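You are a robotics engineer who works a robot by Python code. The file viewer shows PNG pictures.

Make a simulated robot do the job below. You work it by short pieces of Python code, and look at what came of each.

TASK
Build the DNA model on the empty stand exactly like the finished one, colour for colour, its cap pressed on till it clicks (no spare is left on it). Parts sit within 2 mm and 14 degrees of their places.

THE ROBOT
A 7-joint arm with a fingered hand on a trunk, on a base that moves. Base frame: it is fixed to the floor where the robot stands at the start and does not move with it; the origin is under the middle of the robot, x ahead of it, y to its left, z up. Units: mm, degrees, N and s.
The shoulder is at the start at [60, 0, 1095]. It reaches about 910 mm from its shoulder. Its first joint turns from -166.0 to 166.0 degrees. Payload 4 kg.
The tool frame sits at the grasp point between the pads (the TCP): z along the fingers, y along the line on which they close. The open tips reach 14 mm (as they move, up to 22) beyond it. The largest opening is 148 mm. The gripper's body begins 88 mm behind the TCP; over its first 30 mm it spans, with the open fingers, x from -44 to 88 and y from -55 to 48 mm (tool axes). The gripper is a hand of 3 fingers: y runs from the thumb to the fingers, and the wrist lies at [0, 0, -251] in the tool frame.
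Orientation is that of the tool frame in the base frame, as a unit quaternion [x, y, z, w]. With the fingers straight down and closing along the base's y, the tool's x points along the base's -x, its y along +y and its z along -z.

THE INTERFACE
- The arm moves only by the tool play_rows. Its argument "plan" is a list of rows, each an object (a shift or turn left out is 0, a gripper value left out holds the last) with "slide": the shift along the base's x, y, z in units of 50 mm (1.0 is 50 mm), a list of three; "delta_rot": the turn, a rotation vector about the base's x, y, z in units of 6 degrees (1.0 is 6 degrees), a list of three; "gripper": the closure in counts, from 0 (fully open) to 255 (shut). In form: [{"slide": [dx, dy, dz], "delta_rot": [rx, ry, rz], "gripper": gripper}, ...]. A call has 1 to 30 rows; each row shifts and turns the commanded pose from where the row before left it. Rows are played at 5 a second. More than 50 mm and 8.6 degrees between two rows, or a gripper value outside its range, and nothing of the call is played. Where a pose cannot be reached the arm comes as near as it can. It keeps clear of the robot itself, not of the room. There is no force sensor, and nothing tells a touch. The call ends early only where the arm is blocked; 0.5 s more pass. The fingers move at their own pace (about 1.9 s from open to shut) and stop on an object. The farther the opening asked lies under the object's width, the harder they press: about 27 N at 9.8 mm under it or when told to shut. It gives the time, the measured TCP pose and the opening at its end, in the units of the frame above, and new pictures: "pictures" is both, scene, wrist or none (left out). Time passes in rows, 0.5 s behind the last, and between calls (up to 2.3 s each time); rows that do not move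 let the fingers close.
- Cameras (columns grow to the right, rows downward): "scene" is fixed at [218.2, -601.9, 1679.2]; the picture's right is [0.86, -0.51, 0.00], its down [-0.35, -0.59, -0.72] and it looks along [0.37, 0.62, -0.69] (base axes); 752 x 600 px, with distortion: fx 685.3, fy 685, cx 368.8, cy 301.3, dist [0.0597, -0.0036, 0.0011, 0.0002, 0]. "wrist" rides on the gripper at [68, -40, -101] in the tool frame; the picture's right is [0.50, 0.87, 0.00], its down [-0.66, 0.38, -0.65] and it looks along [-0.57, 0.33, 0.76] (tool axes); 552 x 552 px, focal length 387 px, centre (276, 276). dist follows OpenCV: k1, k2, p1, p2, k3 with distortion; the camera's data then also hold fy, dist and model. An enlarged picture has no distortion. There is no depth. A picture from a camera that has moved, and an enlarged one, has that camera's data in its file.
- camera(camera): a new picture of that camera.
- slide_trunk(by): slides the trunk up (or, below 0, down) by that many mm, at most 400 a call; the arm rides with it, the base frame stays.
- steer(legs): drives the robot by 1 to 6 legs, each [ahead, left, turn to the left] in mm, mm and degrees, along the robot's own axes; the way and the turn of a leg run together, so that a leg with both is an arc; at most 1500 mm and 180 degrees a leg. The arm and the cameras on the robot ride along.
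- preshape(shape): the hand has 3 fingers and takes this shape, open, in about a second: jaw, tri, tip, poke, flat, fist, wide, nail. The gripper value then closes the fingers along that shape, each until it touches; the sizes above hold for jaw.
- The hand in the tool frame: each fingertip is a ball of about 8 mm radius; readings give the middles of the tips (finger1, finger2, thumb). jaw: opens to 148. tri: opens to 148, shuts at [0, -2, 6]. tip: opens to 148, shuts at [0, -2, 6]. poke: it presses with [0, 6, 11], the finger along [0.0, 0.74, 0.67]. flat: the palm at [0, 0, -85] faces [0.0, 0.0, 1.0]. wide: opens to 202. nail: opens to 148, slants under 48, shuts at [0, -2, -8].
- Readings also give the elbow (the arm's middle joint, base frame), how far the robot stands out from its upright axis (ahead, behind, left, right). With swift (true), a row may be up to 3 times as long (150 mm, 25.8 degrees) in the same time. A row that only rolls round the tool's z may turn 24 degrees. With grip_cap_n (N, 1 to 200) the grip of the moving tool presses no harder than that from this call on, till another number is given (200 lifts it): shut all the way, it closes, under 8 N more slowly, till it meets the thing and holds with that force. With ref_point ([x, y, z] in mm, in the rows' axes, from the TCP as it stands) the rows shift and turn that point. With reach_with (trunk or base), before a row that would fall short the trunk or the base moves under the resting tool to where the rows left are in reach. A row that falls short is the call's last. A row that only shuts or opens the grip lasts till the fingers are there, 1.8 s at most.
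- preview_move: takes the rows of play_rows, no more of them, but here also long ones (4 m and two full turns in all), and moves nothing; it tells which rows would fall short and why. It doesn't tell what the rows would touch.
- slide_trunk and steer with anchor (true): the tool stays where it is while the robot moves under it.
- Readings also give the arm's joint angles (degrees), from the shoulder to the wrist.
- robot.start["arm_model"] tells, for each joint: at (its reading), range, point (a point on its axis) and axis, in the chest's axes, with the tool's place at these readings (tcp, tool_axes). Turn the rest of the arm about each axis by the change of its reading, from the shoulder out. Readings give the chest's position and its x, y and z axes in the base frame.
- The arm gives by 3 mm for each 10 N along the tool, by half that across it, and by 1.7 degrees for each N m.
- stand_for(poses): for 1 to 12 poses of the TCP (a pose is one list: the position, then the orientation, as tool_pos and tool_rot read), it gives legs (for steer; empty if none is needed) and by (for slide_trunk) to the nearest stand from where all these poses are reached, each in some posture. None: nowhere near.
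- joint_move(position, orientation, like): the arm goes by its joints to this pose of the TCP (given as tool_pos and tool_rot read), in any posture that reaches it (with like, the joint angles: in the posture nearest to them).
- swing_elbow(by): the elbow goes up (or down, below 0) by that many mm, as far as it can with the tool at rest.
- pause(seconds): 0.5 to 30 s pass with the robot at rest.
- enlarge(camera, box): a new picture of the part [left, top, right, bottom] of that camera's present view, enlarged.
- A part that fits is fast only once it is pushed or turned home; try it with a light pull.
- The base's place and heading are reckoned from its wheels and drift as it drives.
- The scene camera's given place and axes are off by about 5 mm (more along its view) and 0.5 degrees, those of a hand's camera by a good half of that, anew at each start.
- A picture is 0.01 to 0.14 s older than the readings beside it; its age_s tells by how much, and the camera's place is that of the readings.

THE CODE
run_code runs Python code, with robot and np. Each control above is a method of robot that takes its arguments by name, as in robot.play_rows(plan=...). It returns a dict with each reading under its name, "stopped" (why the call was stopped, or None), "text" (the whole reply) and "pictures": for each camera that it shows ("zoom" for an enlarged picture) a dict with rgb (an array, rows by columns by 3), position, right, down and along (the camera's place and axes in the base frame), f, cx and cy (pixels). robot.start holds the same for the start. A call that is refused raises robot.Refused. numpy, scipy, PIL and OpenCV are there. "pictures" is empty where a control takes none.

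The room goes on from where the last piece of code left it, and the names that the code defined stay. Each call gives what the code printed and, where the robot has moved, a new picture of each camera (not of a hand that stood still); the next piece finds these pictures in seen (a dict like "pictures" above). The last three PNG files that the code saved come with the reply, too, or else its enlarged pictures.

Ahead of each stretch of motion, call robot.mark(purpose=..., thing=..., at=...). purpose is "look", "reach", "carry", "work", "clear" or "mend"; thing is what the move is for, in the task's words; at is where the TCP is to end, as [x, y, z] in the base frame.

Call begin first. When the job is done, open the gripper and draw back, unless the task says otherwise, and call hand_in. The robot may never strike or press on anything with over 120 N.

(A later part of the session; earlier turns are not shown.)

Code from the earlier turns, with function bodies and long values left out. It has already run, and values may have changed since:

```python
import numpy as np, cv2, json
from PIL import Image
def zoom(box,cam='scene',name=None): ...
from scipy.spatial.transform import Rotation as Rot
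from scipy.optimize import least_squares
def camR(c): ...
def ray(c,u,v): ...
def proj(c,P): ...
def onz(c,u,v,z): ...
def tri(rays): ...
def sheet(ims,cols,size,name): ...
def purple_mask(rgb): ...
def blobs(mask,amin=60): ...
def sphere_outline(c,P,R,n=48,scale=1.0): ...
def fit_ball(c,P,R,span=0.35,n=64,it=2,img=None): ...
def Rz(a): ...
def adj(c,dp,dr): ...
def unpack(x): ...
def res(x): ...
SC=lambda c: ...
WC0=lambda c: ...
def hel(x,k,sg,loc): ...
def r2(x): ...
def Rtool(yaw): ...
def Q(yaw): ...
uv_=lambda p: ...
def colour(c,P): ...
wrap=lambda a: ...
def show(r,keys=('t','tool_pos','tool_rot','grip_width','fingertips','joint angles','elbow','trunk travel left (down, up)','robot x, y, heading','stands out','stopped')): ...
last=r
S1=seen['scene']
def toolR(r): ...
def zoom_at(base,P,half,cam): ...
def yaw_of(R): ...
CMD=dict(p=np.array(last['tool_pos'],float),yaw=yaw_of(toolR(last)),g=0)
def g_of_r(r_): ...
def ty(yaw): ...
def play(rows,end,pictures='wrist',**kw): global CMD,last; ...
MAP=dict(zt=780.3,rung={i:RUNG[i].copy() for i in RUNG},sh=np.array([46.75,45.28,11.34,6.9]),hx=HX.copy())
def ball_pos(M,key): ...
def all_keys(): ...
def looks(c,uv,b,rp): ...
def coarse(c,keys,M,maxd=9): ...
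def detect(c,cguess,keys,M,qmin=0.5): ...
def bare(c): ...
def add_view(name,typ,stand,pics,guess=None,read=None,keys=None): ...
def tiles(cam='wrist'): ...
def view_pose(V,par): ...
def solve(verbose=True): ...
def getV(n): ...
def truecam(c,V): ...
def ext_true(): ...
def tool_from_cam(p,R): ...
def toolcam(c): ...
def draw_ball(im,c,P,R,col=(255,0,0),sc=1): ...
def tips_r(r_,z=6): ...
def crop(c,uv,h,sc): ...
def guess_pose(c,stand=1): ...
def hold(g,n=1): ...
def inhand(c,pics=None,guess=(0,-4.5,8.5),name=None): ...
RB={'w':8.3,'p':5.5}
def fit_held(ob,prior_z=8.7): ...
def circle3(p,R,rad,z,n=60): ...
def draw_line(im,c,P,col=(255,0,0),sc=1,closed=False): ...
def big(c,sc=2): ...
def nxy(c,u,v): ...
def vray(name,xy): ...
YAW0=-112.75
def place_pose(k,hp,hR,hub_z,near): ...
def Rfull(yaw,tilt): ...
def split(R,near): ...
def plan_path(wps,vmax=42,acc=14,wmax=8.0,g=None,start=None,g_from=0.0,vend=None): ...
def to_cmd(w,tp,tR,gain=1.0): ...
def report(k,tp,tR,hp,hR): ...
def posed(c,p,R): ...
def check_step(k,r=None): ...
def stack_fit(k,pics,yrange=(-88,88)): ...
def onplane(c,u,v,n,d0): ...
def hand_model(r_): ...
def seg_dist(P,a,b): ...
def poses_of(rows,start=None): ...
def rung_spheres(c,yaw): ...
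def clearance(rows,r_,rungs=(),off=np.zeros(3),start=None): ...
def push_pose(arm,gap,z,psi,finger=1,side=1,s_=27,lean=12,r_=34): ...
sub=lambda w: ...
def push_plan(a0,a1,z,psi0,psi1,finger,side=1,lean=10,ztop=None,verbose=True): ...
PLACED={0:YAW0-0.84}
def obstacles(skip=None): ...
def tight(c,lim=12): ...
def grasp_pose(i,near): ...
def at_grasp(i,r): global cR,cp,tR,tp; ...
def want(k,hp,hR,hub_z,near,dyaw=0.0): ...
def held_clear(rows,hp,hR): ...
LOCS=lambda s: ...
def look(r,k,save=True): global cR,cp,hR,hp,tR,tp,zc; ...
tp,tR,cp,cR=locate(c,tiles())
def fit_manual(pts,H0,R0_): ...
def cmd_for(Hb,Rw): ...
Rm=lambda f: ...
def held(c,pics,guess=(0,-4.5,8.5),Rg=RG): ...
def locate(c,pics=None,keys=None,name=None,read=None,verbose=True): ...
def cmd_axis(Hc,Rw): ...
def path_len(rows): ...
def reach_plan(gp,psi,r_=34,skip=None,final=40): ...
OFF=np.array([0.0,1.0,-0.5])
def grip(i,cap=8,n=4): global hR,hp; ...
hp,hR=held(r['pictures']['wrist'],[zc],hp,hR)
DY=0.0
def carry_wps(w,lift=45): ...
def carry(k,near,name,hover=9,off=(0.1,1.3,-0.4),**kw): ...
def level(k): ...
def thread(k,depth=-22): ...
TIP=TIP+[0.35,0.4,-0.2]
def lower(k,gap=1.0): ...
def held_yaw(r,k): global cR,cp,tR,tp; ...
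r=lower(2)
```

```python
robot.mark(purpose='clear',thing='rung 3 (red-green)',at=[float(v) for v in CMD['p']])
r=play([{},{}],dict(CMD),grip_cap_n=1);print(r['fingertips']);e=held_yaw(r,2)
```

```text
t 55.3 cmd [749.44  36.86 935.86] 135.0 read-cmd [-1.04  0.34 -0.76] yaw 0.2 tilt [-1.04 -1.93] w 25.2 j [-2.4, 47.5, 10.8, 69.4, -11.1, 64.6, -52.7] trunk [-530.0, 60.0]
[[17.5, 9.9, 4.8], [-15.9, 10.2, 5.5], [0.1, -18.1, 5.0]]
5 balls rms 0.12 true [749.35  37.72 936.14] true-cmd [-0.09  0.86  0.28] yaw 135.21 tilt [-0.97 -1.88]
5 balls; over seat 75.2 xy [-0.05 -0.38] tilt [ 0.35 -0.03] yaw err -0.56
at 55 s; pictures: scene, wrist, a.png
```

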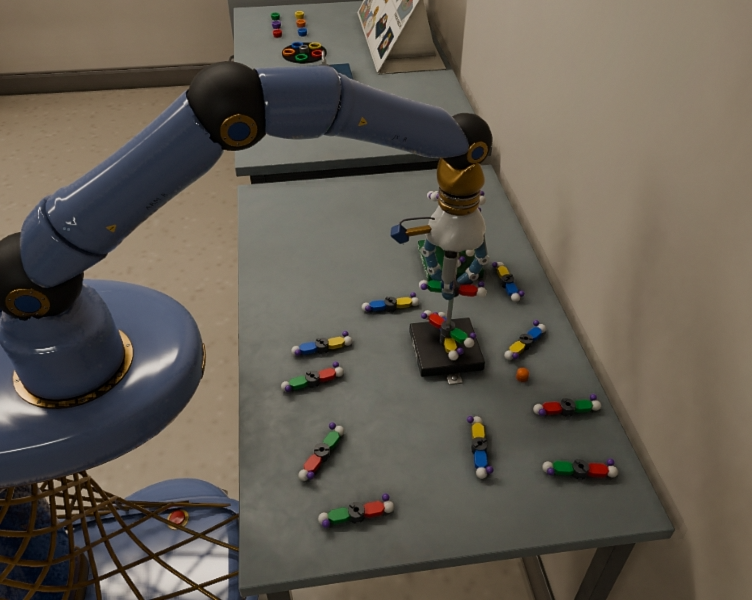

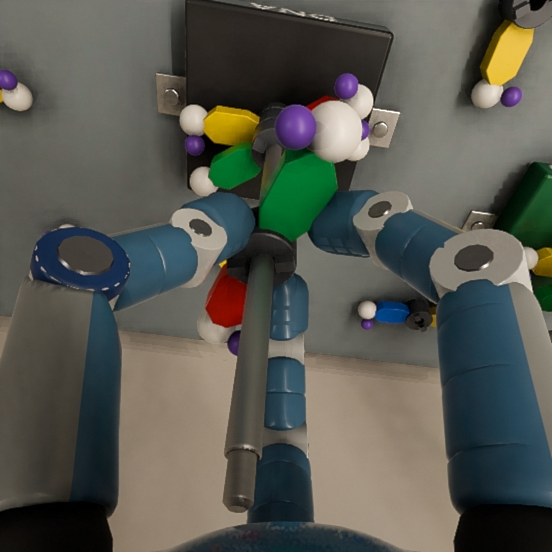

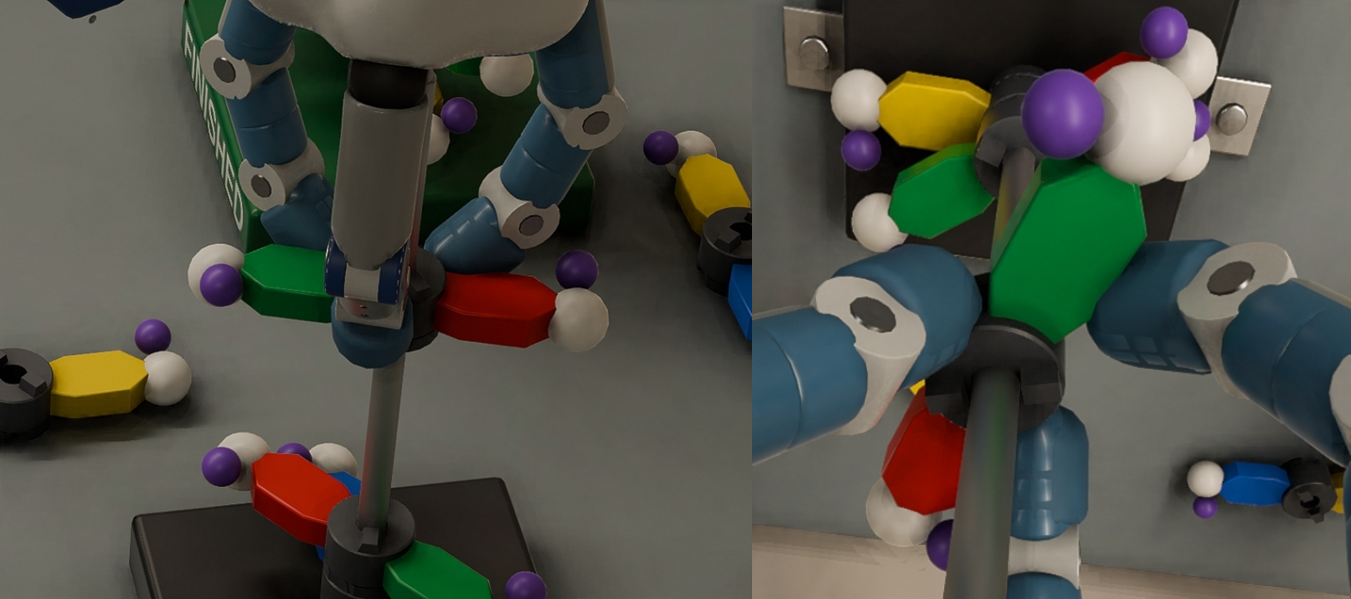

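```python
r=play(*hold(g_of_r(34),2));print(r['fingertips'])
st=check_step(2,r)
```

```text
t 56.8 cmd [749.44  36.86 935.86] 135.0 read-cmd [-1.14 -0.86  0.54] yaw 0.2 tilt [-0.94 -1.97] w 52.4 j [-2.4, 47.5, 10.8, 69.4, -11.1, 64.6, -52.7] trunk [-530.0, 60.0]
[[29.2, 17.2, 6.1], [-30.3, 17.4, 5.9], [-0.6, -34.3, 5.9]]
8 balls rms 0.11 true [749.58  37.68 936.07] true-cmd [0.14 0.83 0.21] yaw 135.2 tilt [-0.97 -1.98]
step 2: 5 balls, dz -0.14 mm, dyaw 2.02 deg, dxy [0.1 0.1] rms 0.05
at 57 s; pictures: scene, wrist, a.png
```

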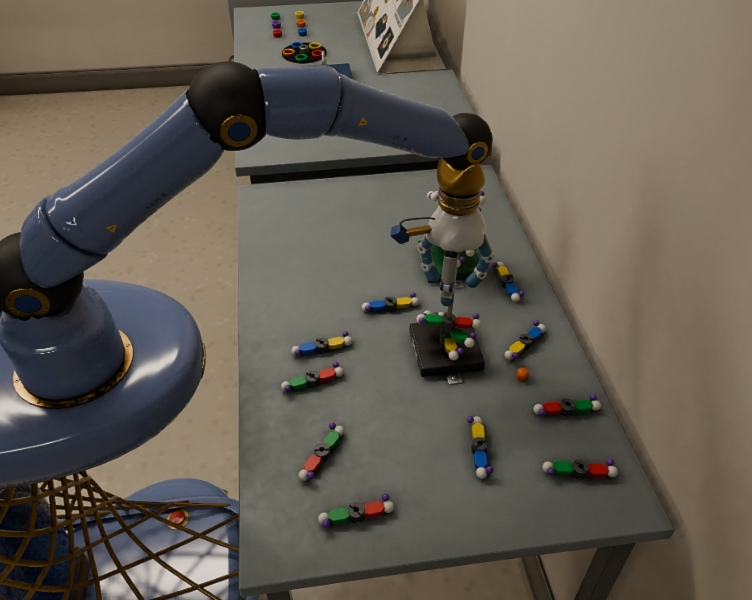

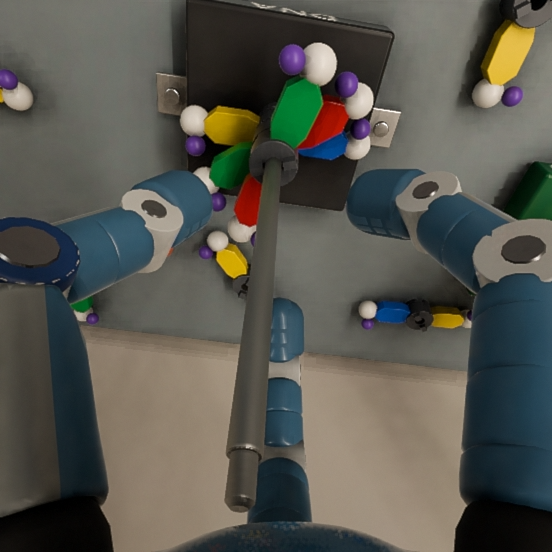

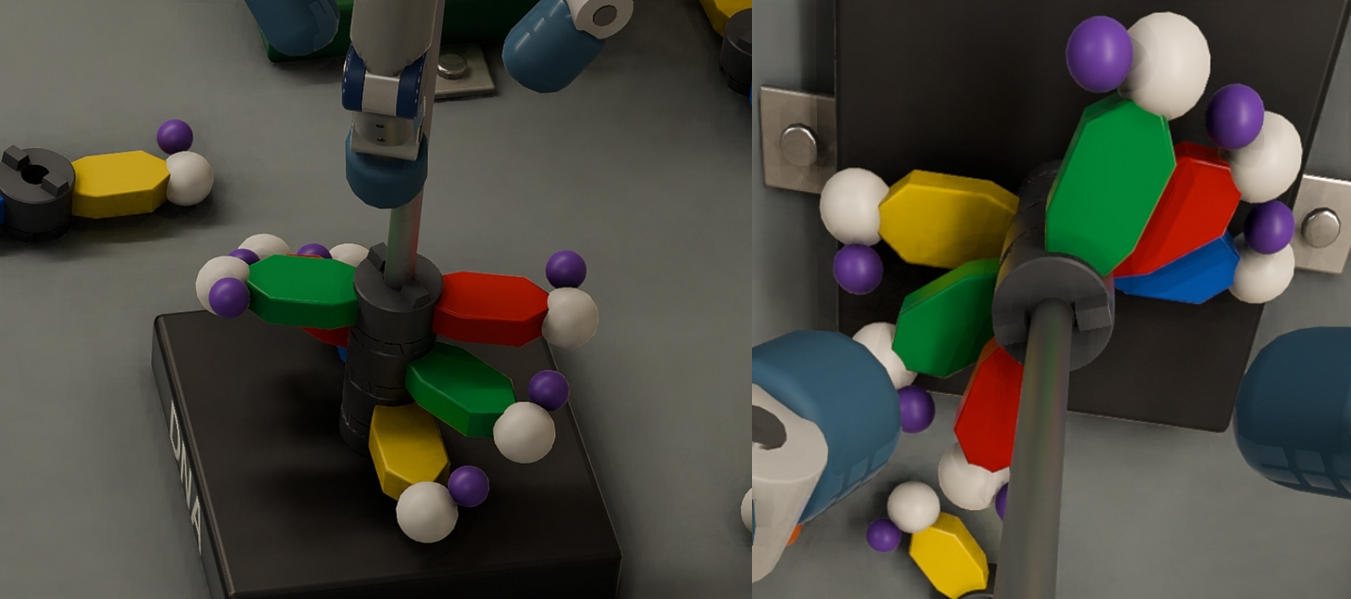

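```python
PLACED[2]=YAW0+72+st[1]
def reach(i,near,name,**kw):
    gp,psi=grasp_pose(i,near);gp=gp-OFF
    rows,end=reach_plan(gp,psi,skip=i,**kw)
    robot.mark(purpose='reach',thing=name,at=[float(v) for v in gp])
    r=play(rows,end,grip_cap_n=6);at_grasp(i,r)
    h=tR.T@(np.r_[MAP['rung'][i][:2],MAP['zt']]-tp)
    return r,(abs(h[0])<2.2 and abs(h[1]+4.5)<2.5 and 6.8<h[2]<9.6)
OFF=np.array([-0.3,1.3,-0.5])
r,ok=reach(12,160,'rung 4 (red-green)');print(ok)
if ok: r=grip(12,6,3)
```

```text
14 rows 416 mm {'rod': (8.3, 'palm', 0), 'table': (0.6, 'f30', 13)}
t 60.0 cmd [ 458.75 -156.37  797.45] 160.3 read-cmd [ 0.65 -0.53  0.45] yaw -0.02 tilt [0.15 0.21] w 52.4 j [38.8, 42.5, 11.3, 111.3, -16.2, 27.7, -108.5] trunk [-530.0, 60.0]
6 balls rms 0.16 true [ 459.32 -154.91  797.67] true-cmd [0.57 1.47 0.22] yaw 160.25 tilt [0.21 0.09]
hub in tool [ 0.78 -4.97  8.8 ] yaw -0.07
True
t 61.9 cmd [ 458.75 -156.37  797.45] 160.3 read-cmd [ 0.75 -0.53  0.65] yaw -0.02 tilt [0.13 0.09] w 25.7 j [38.8, 42.4, 11.3, 111.4, -16.2, 27.6, -108.4] trunk [-530.0, 60.0]
[[11.2, 7.1, 6.4], [-18.1, 11.4, 5.3], [0.6, -24.4, 7.1]]
held 4 [-1.76 -6.79  9.1 ] [-0.8   0.52 -4.31] max res 0.05
[[11.9, -14.9, 2.4], [-17.6, -17.0, 3.7], [3.7, 17.3, 2.2]]
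at 62 s; pictures: scene, wrist, a.png
```

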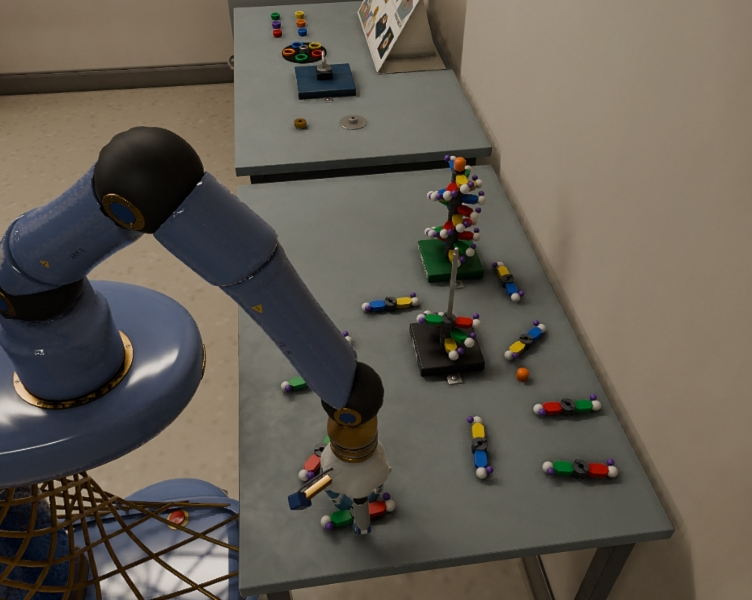

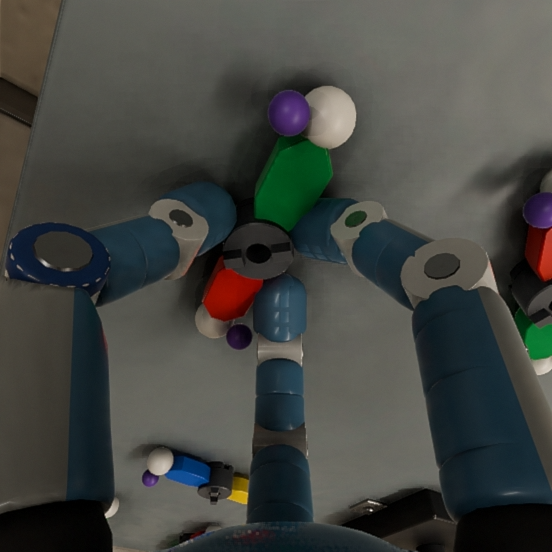

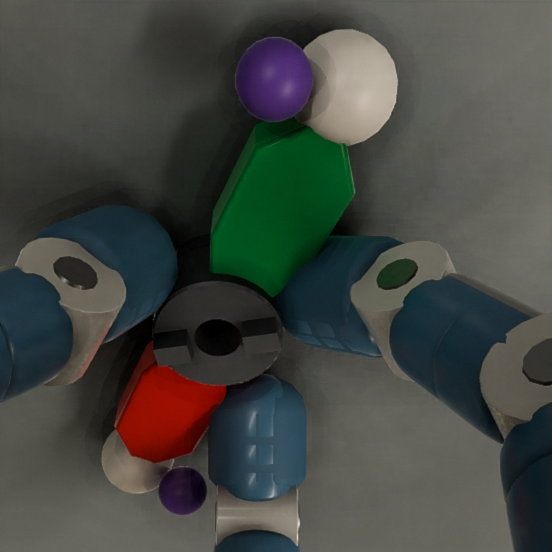

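```python
def lift(name,k):
    global hp,hR
    robot.mark(purpose='carry',thing=name,at=[float(TIP[0]),float(TIP[1]),float(max(936,MAP['hx'][2]+17*k+8))])
    u=TIP[:2]-CMD['p'][:2];u/=np.linalg.norm(u)
    rows,end=plan_path([(CMD['p']+np.r_[u*2,24],CMD['yaw'])],vmax=10,acc=5,vend=8)
    r=play(rows,end);print(r['fingertips'])
    zc=zoom([170,70,410,370],'wrist');hp,hR=held(r['pictures']['wrist'],[zc],hp,hR)
    tips=[hR.T@(np.array(t)-hp) for t in r['fingertips']];print(np.round(tips,1).tolist());Image.fromarray(zc['rgb']).save('a.png')
    return max(t[2] for t in tips)<5.5 and np.degrees(np.arccos(-hR[2,2]))<7
print(lift('rung 4 (red-green)',3))
```

```text
t 63.2 cmd [ 460.42 -155.28  821.45] 160.3 read-cmd [1.08 0.88 0.35] yaw -0.02 tilt [0.25 0.07] w 25.0 j [39.6, 39.2, 12.6, 111.8, -15.4, 30.5, -108.9] trunk [-530.0, 60.0]
[[10.5, 6.6, 4.5], [-14.5, 8.3, 4.2], [0.2, -23.8, 5.7]]
held 4 [-2.59 -6.99  6.95] [-0.74  2.24 -4.88] max res 0.04
[[12.0, -14.7, 1.8], [-13.1, -14.3, 3.0], [4.3, 16.5, 1.3]]
True
at 63 s; pictures: scene, wrist, a.png
```

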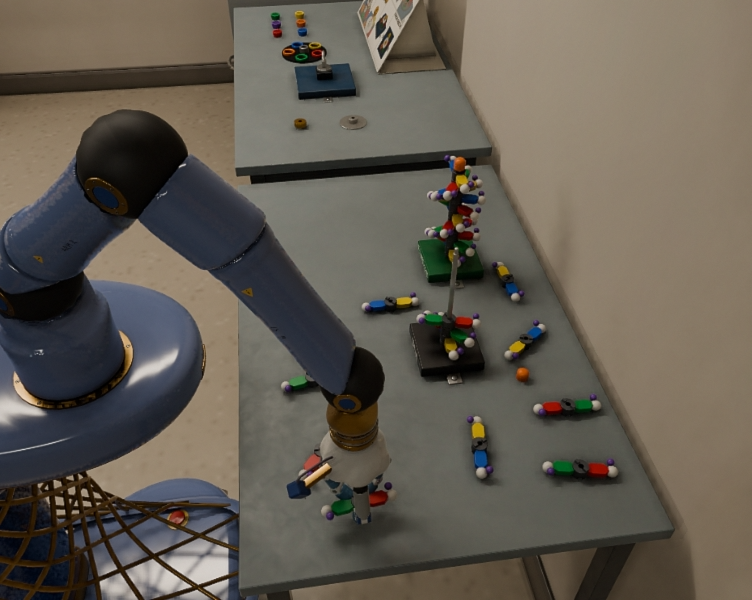

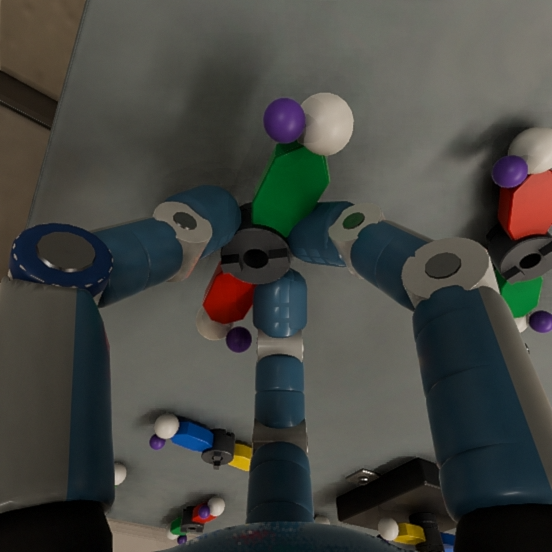

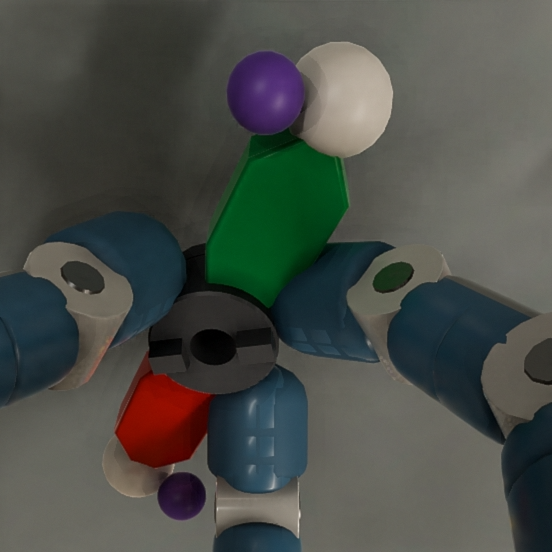

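```python
DY=0.8
def aligned():
    Rw=tR@hR;b=tp+tR@hp-8.5*Rw[:,2]-TIP
    return np.hypot(*b[:2])<3.5 and b[2]>3 and np.degrees(np.arccos(Rw[2,2]))<5
r=carry(3,175,'rung 4 (red-green)')
if aligned(): r=thread(3)
```

```text
16 {'rod': (12.5, 'f270', 15)} 16.6
t 66.9 cmd [ 747.25   38.4  1036.47] 171.2 read-cmd [-1.35  2.1   0.33] yaw -0.1 tilt [ 1.98 -1.07] w 24.8 j [5.0, 40.7, 23.6, 65.6, -16.5, 74.6, -85.8] trunk [-530.0, 60.0]
[[8.8, 6.0, 4.9], [-15.3, 8.0, 3.8], [0.2, -23.8, 5.7]]
held 4 [-3.38 -7.09  7.21] [-2.47  1.46 -4.18] max res 0.07
20 balls rms 0.21 true [ 746.48   40.01 1036.95] true-cmd [-0.77  1.61  0.49] yaw 170.86 tilt [ 1.92 -1.09]
joint 2 scene balls, shift [ 0.66  0.14 -1.   -0.13 -0.82 -0.08] in hand [-3.96 -6.83  8.22]
hub bottom - tip [0.71 0.41 8.67] rung tilt [-1.59 -1.42] yaw err -0.28
t 68.6 cmd [ 746.85   38.34 1005.69] 172.3 read-cmd [-0.85 -0.14  0.01] yaw 0.07 tilt [ 0.42 -2.32] w 25.8 j [4.0, 42.7, 22.8, 67.5, -18.4, 72.1, -85.7] trunk [-530.0, 60.0]
6 [[9.7, 5.2, 5.1], [-14.0, 8.1, 4.4], [-0.1, -23.0, 4.3]]
held 4 [-3.85 -7.19  2.29] [-10.47   4.56  -6.96] max res 0.15
23 balls rms 0.18 true [ 746.29   39.94 1006.  ] true-cmd [-0.56  1.6   0.31] yaw 172.22 tilt [ 0.51 -2.35]
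joint 2 scene balls, shift [ 0.34 -0.11 -0.36 -1.6  -0.67 -0.05] in hand [-4.2  -7.23  2.66]
hub bottom - tip [  0.01   0.83 -16.54] rung tilt [ 2.57 -6.82] yaw err 4.01
at 69 s; pictures: scene, wrist, a.png
```

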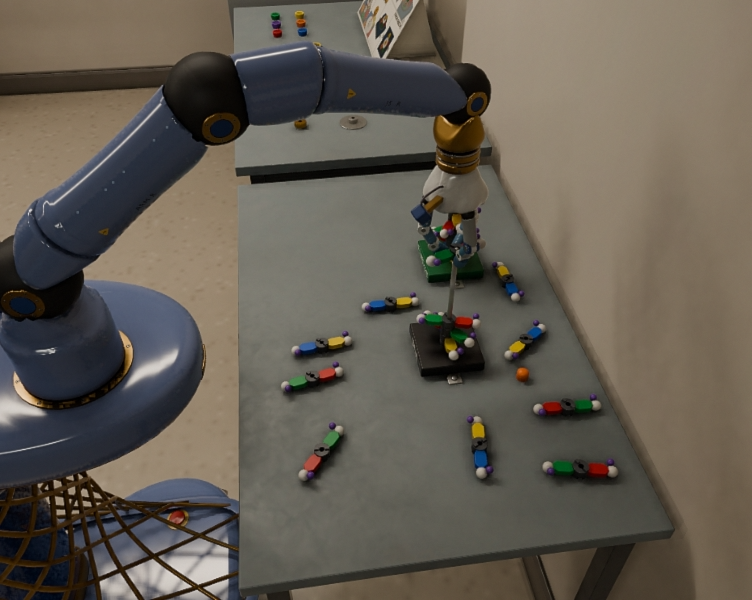

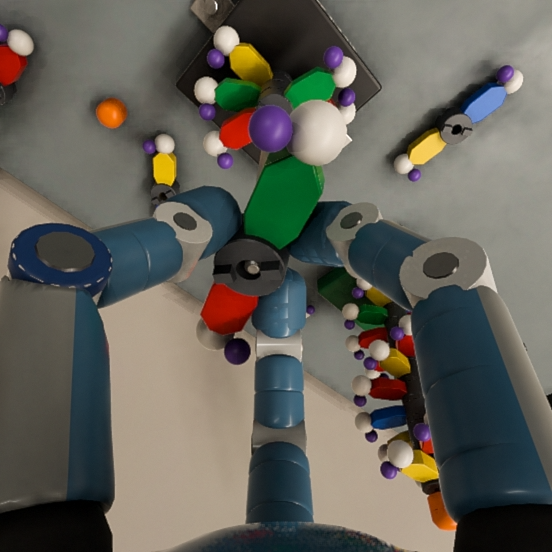

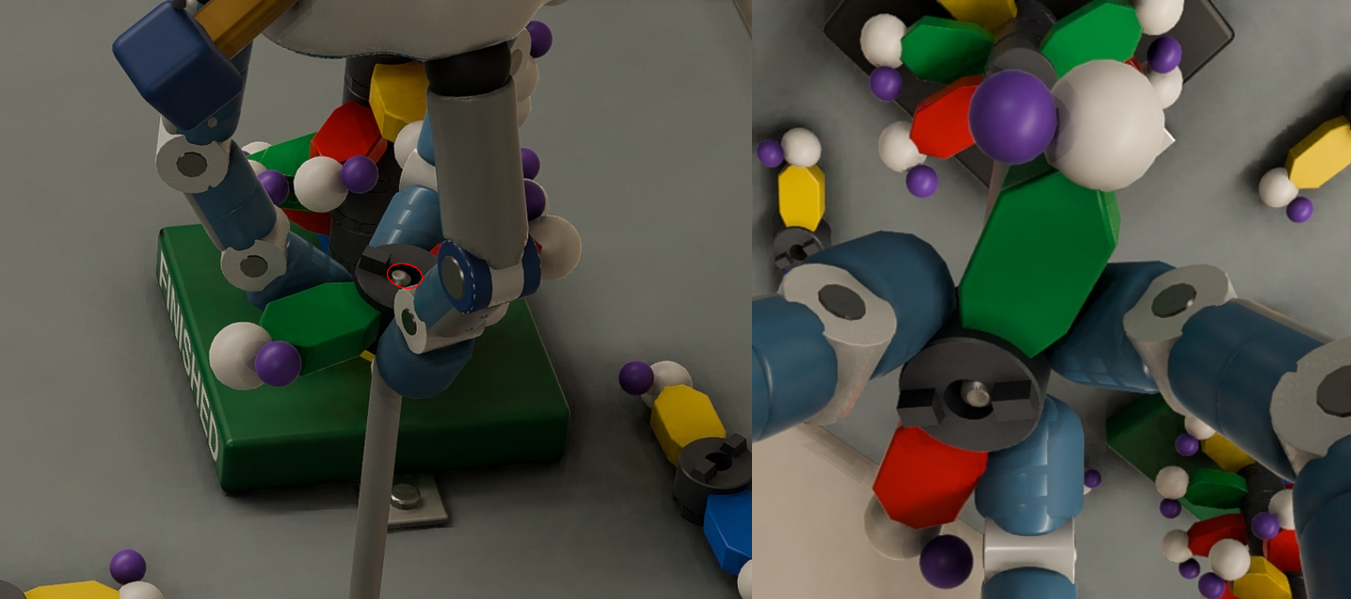

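```python
robot.mark(purpose='mend',thing='rung 4 (red-green): level it on the rod tip',at=[float(v) for v in CMD['p']+[0,0,2]])
w=cmd_for(TIP+[0,0,-13.5],level(3));print(w)
rows,end=plan_path([w],vmax=4,wmax=3,acc=3,vend=3);r=play(rows,end);print(len(rows),r['fingertips']);look(r,3)
def closeup():
    H=tp+tR@hp
    zs=zoom_at(S1,H,44,'scene');cs_=truecam(zs,getV('S'));a_=crop(cs_,proj(cs_,H)[0],90,4)
    zw=zoom_at(toolcam(last['pictures']['wrist']),hp+8*hR[:,2],46,'wrist');b_=crop(posed(zw,cp,cR),(276,276),180,2);ims=[]
    for c in (a_,b_):
        im=(255*(c['rgb']/255.)**0.6).astype(np.uint8).copy()
        draw_line(im,c,circle3(H,tR@hR,4.3,8.5));draw_line(im,c,circle3(TIP,np.eye(3),1.2,0),(0,255,0));ims.append(im)
    Image.fromarray(np.hstack(ims)).save('b.png')
closeup()
```

```text
(array([ 746.81,   38.9 , 1007.71]), np.float64(169.17717373006616), array([-9.36, -2.65]))
t 69.9 cmd [ 746.81   38.9  1007.71] 169.2 read-cmd [-1.51  1.8  -1.01] yaw 0.55 tilt [ 2.7 -9.2] w 25.5 j [0.1, 39.4, 19.5, 73.0, -23.1, 66.9, -78.0] trunk [-530.0, 60.0]
4 [[9.6, 4.6, 5.0], [-15.1, 8.7, 4.0], [-0.1, -23.0, 4.3]]
held 4 [-3.41 -7.26  1.95] [-5.92  3.14 -7.44] max res 0.02
19 balls rms 0.13 true [ 746.7    40.44 1007.4 ] true-cmd [-0.12  1.55 -0.32] yaw 169.63 tilt [ 2.8  -9.28]
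joint 3 scene balls, shift [ 0.7   0.04 -1.14  0.51 -0.66  0.09] in hand [-4.01 -6.91  3.11]
hub bottom - tip [  0.53  -0.14 -14.61] rung tilt [-1.08  2.54] yaw err 1.54
at 70 s; pictures: scene, wrist, a.png, b.png
```

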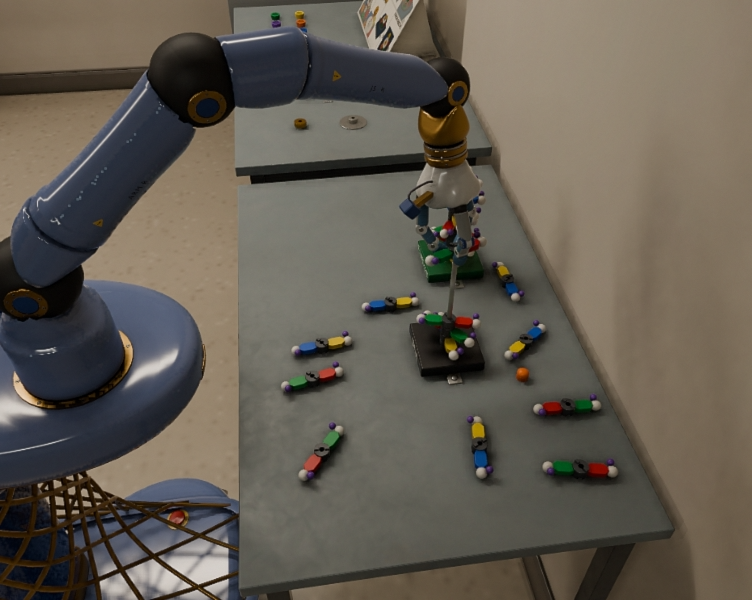

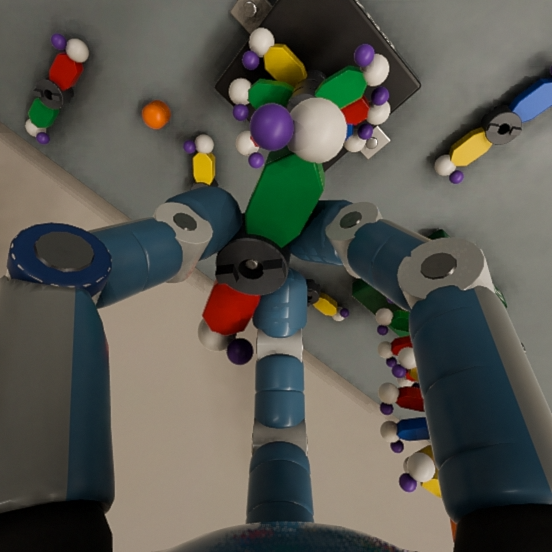

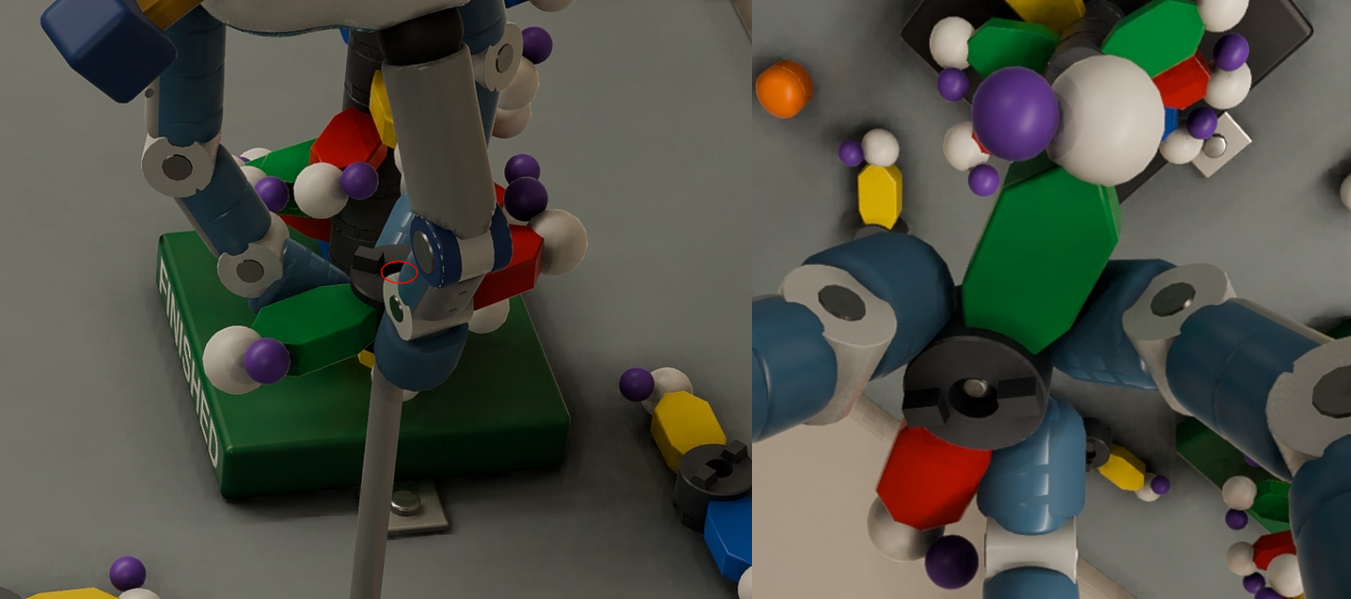

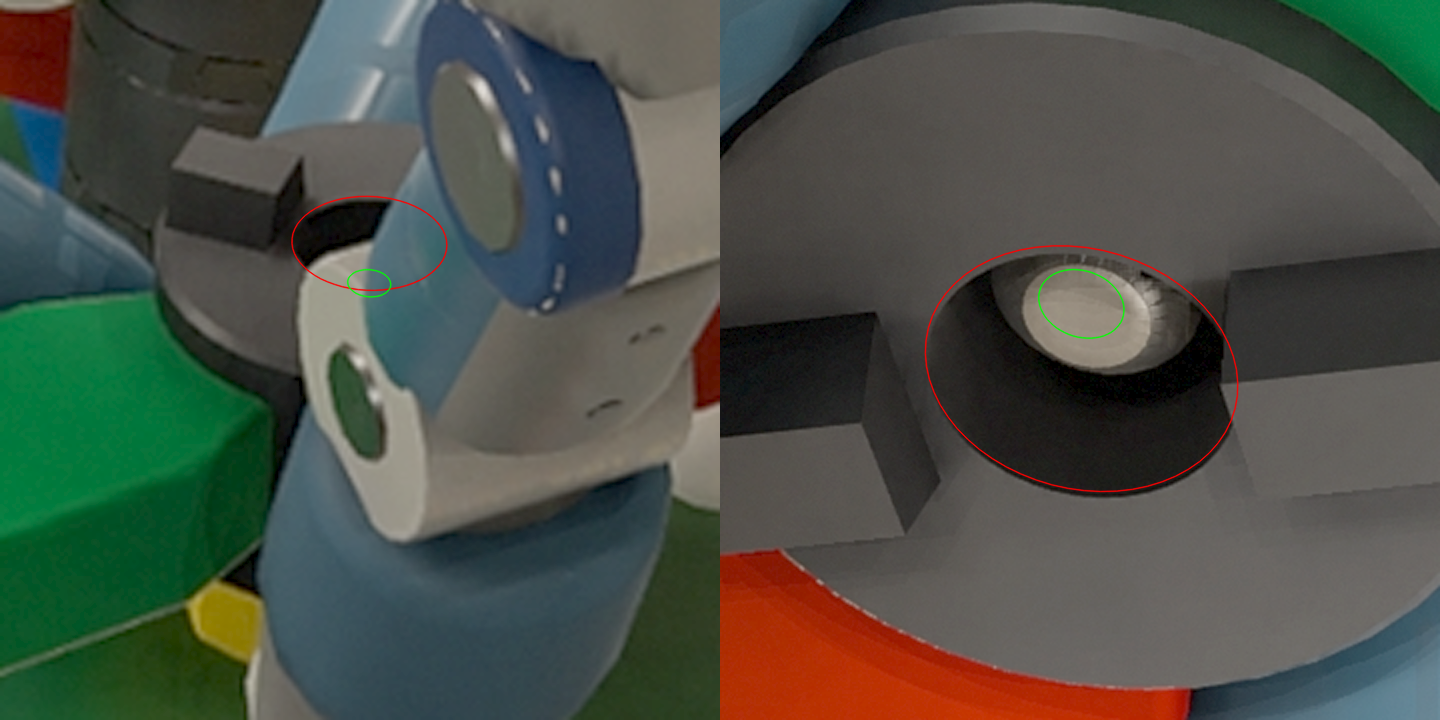

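```python
Rl=level(3)
rows,end=plan_path([cmd_for(TIP+[0,0,-14.8],Rl),cmd_for(TIP+[0,0,-21],Rl)],vmax=2.5,wmax=2,acc=2.5,vend=2.5);r=play(rows,end);print(len(rows),r['fingertips']);look(r,3)
```

```text
t 71.1 cmd [ 746.58   38.61 1001.74] 168.5 read-cmd [-0.58  0.79 -1.44] yaw 0.3 tilt [ 1.48 -7.04] w 26.1 j [1.2, 41.0, 20.2, 71.1, -21.2, 68.5, -79.0] trunk [-530.0, 60.0]
4 [[9.1, 6.2, 4.7], [-15.4, 7.7, 4.5], [-0.1, -23.0, 4.3]]
held 4 [-3.85 -7.49  1.81] [-7.06  3.31 -6.45] max res 0.05
19 balls rms 0.16 true [ 746.34   40.54 1000.73] true-cmd [-0.24  1.93 -1.01] yaw 168.69 tilt [ 1.47 -6.88]
joint 3 scene balls, shift [ 0.73  0.   -1.12 -0.28 -0.81 -0.01] in hand [-4.51 -7.21  2.95]
hub bottom - tip [  0.29   0.04 -21.46] rung tilt [-0.   -0.29] yaw err -0.31
at 71 s; pictures: scene, wrist, a.png
```

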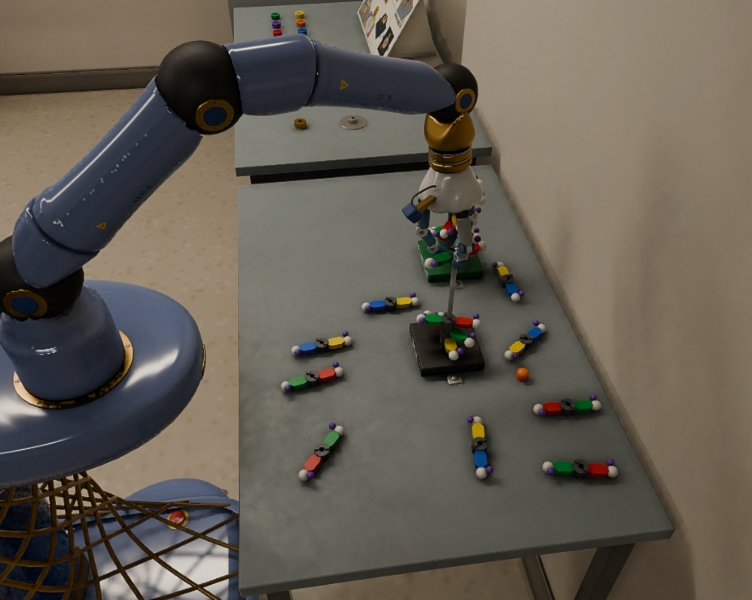

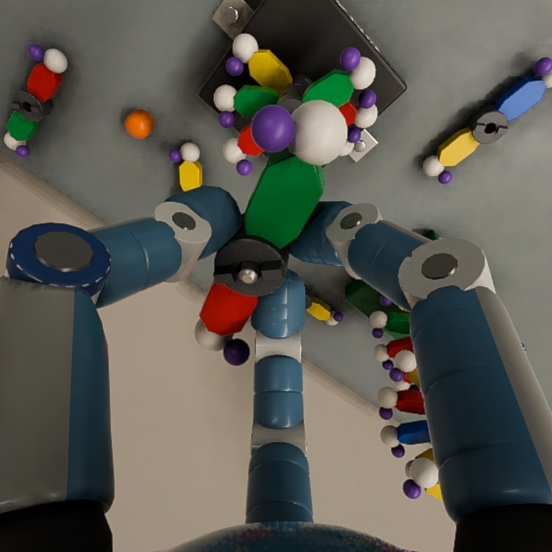

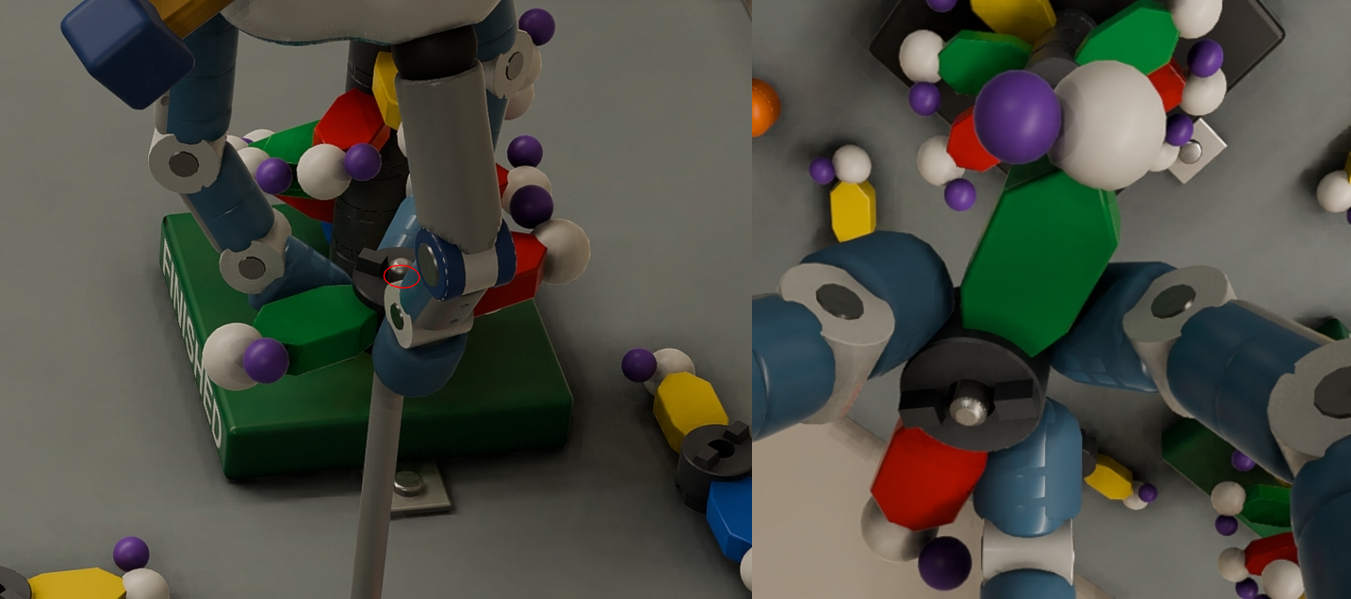

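```python
robot.mark(purpose='carry',thing='rung 4 (red-green)',at=[float(CMD['p'][0]),float(CMD['p'][1]),936.0])
DY=1.3
r=lower(3)
robot.mark(purpose='clear',thing='rung 4 (red-green)',at=[float(v) for v in CMD['p']])
r=play([{}],dict(CMD),grip_cap_n=1);print(r['fingertips']);e=held_yaw(r,3)
```

```text
t 72.9 cmd [746.06  38.53 936.23] 170.1 read-cmd [-1.16  1.27 -1.83] yaw -0.05 tilt [ 1.58 -6.8 ] w 26.0 j [1.0, 45.0, 19.1, 76.0, -23.1, 59.9, -78.0] trunk [-530.0, 60.0]
6 [[9.1, 6.2, 4.7], [-15.4, 7.7, 4.5], [-0.1, -23.0, 4.3]]
t 73.5 cmd [746.06  38.53 936.23] 170.1 read-cmd [-1.16  1.27 -1.43] yaw -0.05 tilt [ 1.58 -6.8 ] w 24.6 j [1.0, 45.0, 19.1, 76.1, -23.1, 59.9, -78.0] trunk [-530.0, 60.0]
[[9.9, 6.1, 5.2], [-14.7, 8.5, 5.5], [0.0, -23.7, 6.0]]
16 balls rms 0.12 true [746.05  40.47 935.91] true-cmd [-0.    1.95 -0.32] yaw 170.0 tilt [ 1.55 -6.83]
6 balls; over seat 63.5 xy [ 0.26 -0.03] tilt [ 0.45 -0.48] yaw err 0.97
at 73 s; pictures: scene, wrist, a.png
```

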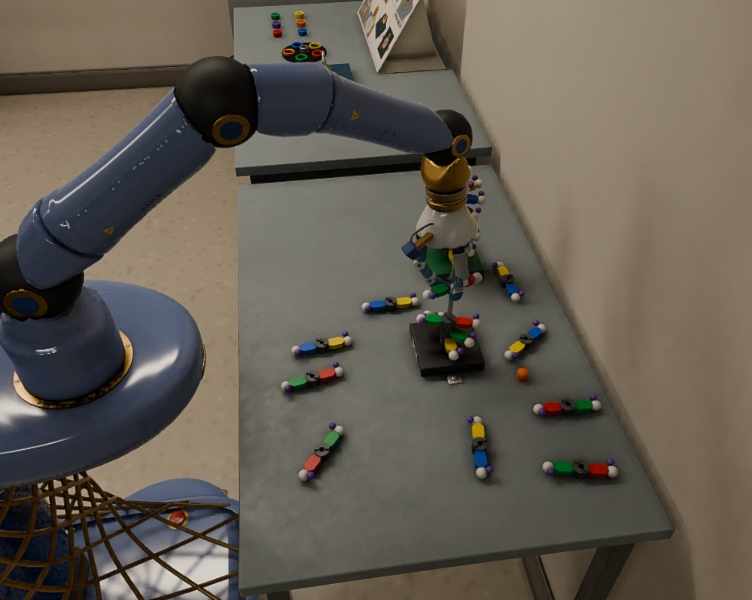

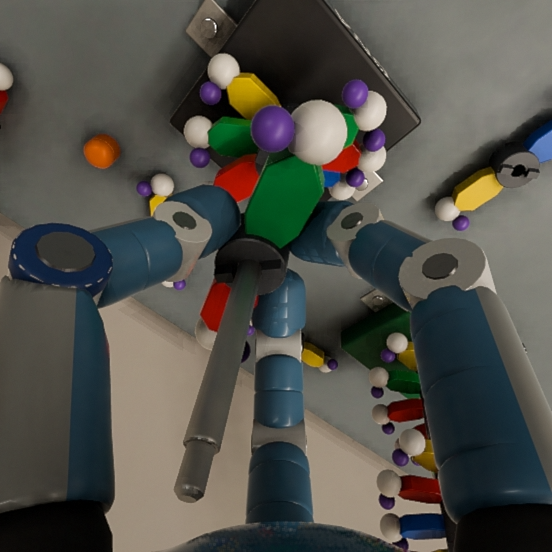

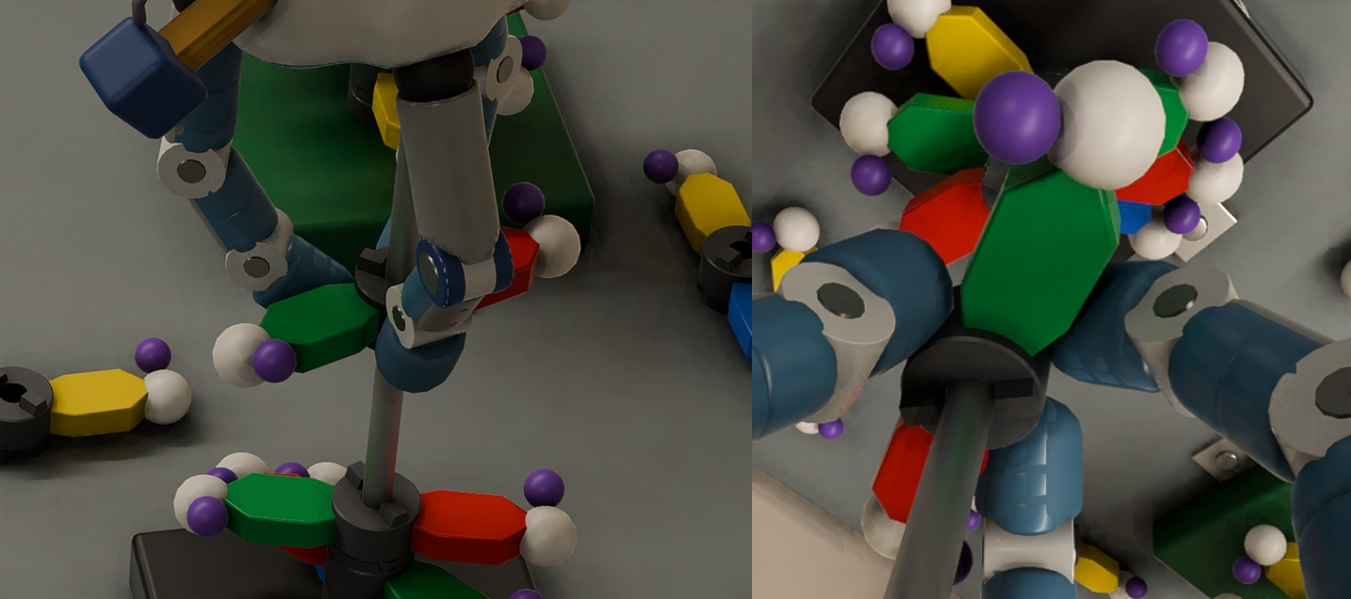

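```python
r=play(*hold(g_of_r(34),2));print(r['fingertips'])
st=check_step(3,r)
```

```text
t 75.0 cmd [746.06  38.53 936.23] 170.1 read-cmd [-0.96  1.27 -1.53] yaw -0.05 tilt [ 1.58 -6.8 ] w 51.5 j [1.0, 45.0, 19.1, 76.0, -23.1, 59.9, -78.0] trunk [-530.0, 60.0]
[[28.7, 17.2, 5.9], [-28.8, 16.5, 5.8], [0.1, -34.3, 5.3]]
15 balls rms 0.12 true [746.4   40.23 935.74] true-cmd [ 0.34  1.71 -0.49] yaw 170.06 tilt [ 1.55 -6.78]
step 3: 7 balls, dz 3.16 mm, dyaw -4.14 deg, dxy [-0.16 -0.19] rms 0.25
at 75 s; pictures: scene, wrist, a.png
```

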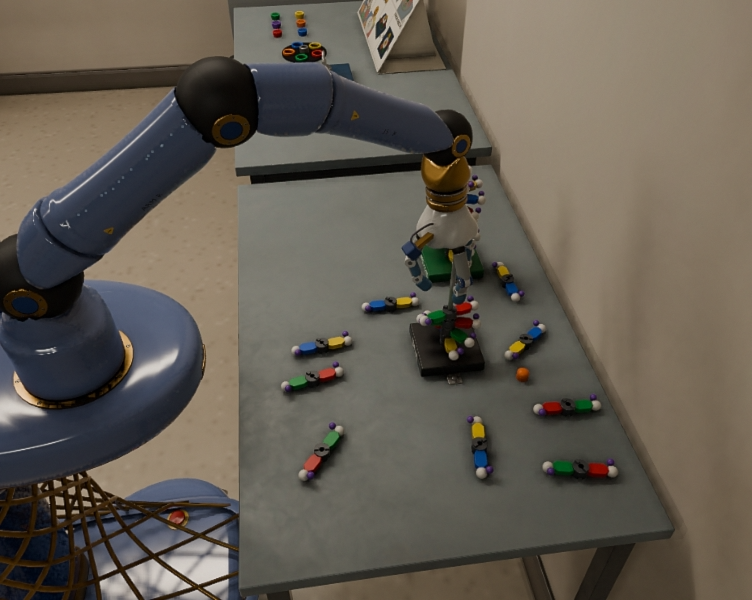

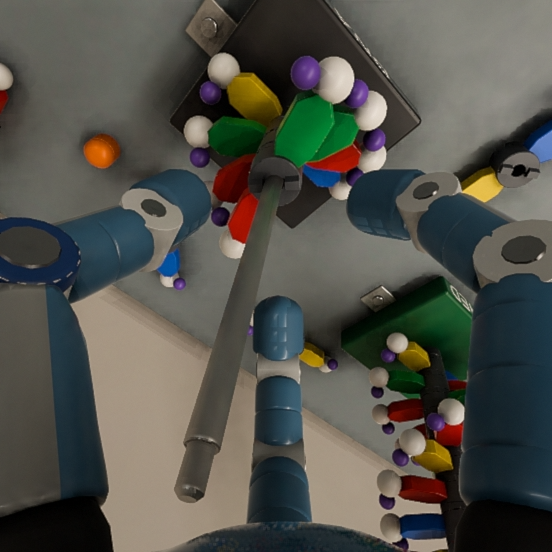

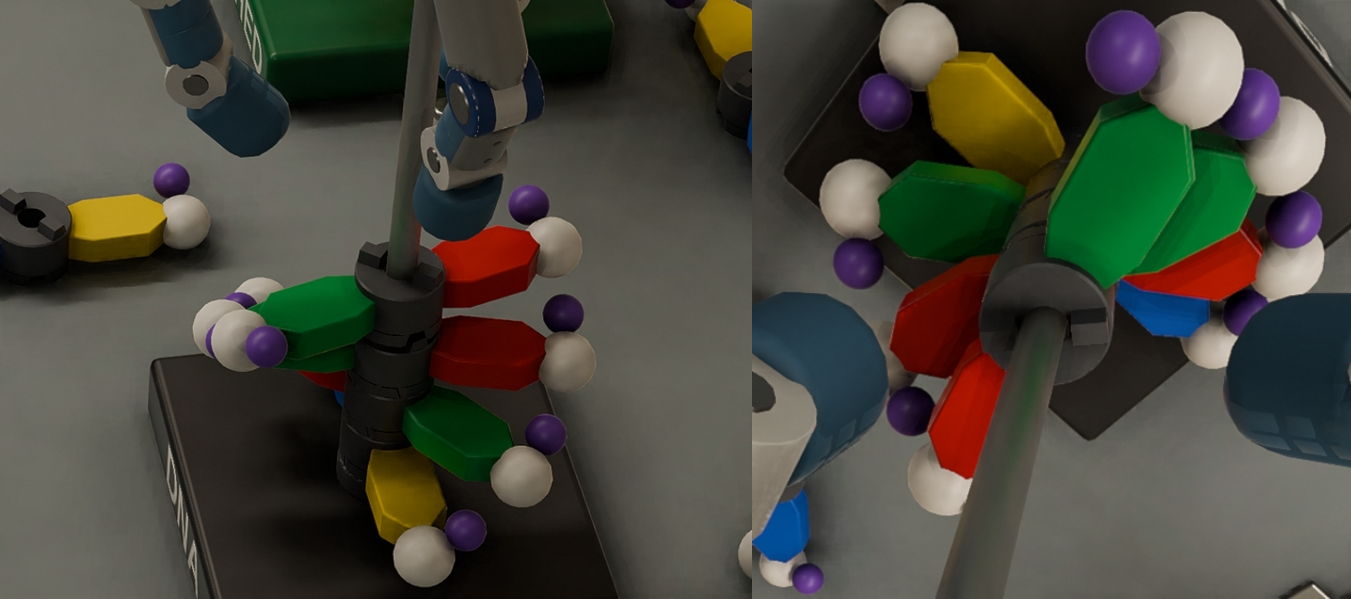

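```python
def nudge_plan(k,st,end,psi0,psi1,finger,target,lean=10,verbose=True):
    a0=YAW0+36*k+st[1]+end;a1=YAW0+36*k+target+end;side=1 if a1<a0 else -1;a1+=side*1.5
    zc_=MAP['hx'][2]+17*k;z=zc_+st[0]+0.8;ztop=max(CMD['p'][2]-4,z+26)
    w=[sub(push_pose(a0,5,zz,psi0,finger,side,29,lean)) for zz in (ztop,(ztop*0.55+z*0.45),z)]
    rows1,end1=plan_path(w,vmax=24,acc=10,vend=7)
    n=max(2,int(abs(a1-a0)/8)+1)
    wp=[sub(push_pose(a0+(a1-a0)*t,0,z-t*0.5,psi0+(psi1-psi0)*t,finger,side,27,lean)) for t in np.linspace(0.03,1,n)]
    rows2,end2=plan_path(wp,start=end1,vmax=7,wmax=5.5,acc=3.5,vend=1.8)
    if verbose:
        print(len(rows1),tight(clearance(rows1,34,obstacles()+[('me',np.r_[TIP[:2],zc_+st[0]],a0)],OFF),20))
        print(len(rows2),tight(clearance(rows2,34,obstacles(),OFF,end1),20),clearance([{}],34,[('me',np.r_[TIP[:2],zc_+st[0]],a1)],OFF,end2)['me'])
    return rows1,end1,rows2,end2
OFF=np.array([0.0,1.3,-0.3])
for p_ in (185,195,205):
    print(p_);nudge_plan(3,st,180,p_,p_+3,1,1.5)
```

```text
185
7 {'rod': (9.8, 'f150', 1), 'k1': (18.8, 'f150', 6), 'k2': (6.4, 'f150', 6), 'me': (4.7, 'f150', 6)}
4 {'rod': (14.6, 'palm', 1), 'k1': (19.0, 'f150', 0), 'k2': (6.0, 'f150', 3)} (-0.4, 'f150', 0)
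195
8 {'rod': (9.7, 'palm', 0), 'k1': (18.6, 'f150', 7), 'k2': (6.2, 'f150', 7), 'me': (5.0, 'f150', 7)}
4 {'rod': (10.5, 'palm', 1), 'k1': (18.9, 'f150', 0), 'k2': (6.0, 'f150', 3)} (-0.2, 'f150', 0)
205
10 {'rod': (7.3, 'palm', 6), 'k1': (18.5, 'f150', 9), 'k2': (6.0, 'f150', 9), 'me': (5.2, 'f150', 9)}
4 {'rod': (6.6, 'palm', 0), 'k1': (18.8, 'f150', 0), 'k2': (6.0, 'f150', 3)} (0.0, 'f150', 0)
at 75 s; pictures: none, as the robot has not moved
```

```python
rows1,end1,rows2,end2=nudge_plan(3,st,180,187,190,1,1.5,lean=9)
robot.mark(purpose='mend',thing='rung 4 (red-green): turn it into its keys',at=[float(v) for v in end2['p']])
r=play(rows1+rows2,end2)
st=check_step(3,r)
tp,tR,cp,cR=locate(r['pictures']['wrist'],verbose=False)
F=tp+tR@np.array(tips_r(34)[1]);print('finger in arm frame',Rz(-(YAW0+108+180+st[1]))@(F-np.r_[TIP[:2],MAP['hx'][2]+51]))
```

```text
7 {'rod': (9.9, 'f150', 1), 'k1': (18.7, 'f150', 6), 'k2': (6.3, 'f150', 6), 'me': (4.7, 'f150', 6)}
4 {'rod': (12.1, 'palm', 1), 'k1': (18.9, 'f150', 0), 'k2': (6.0, 'f150', 3)} (-0.4, 'f150', 0)
t 77.5 cmd [696.92  27.87 875.44] 190.0 read-cmd [0.38 0.93 1.66] yaw -0.15 tilt [9.11 0.78] w 51.9 j [15.7, 42.2, 26.7, 97.2, -23.6, 37.4, -100.6] trunk [-530.0, 60.0]
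9 balls rms 0.13 true [697.75  29.19 875.48] true-cmd [0.83 1.31 0.03] yaw -170.07 tilt [9.12 0.66]
step 3: 7 balls, dz 0.08 mm, dyaw 2.73 deg, dxy [-0.03 -0.21] rms 0.07
finger in arm frame [ 25.34 -18.11   3.85]
at 78 s; pictures: scene, wrist, a.png
```

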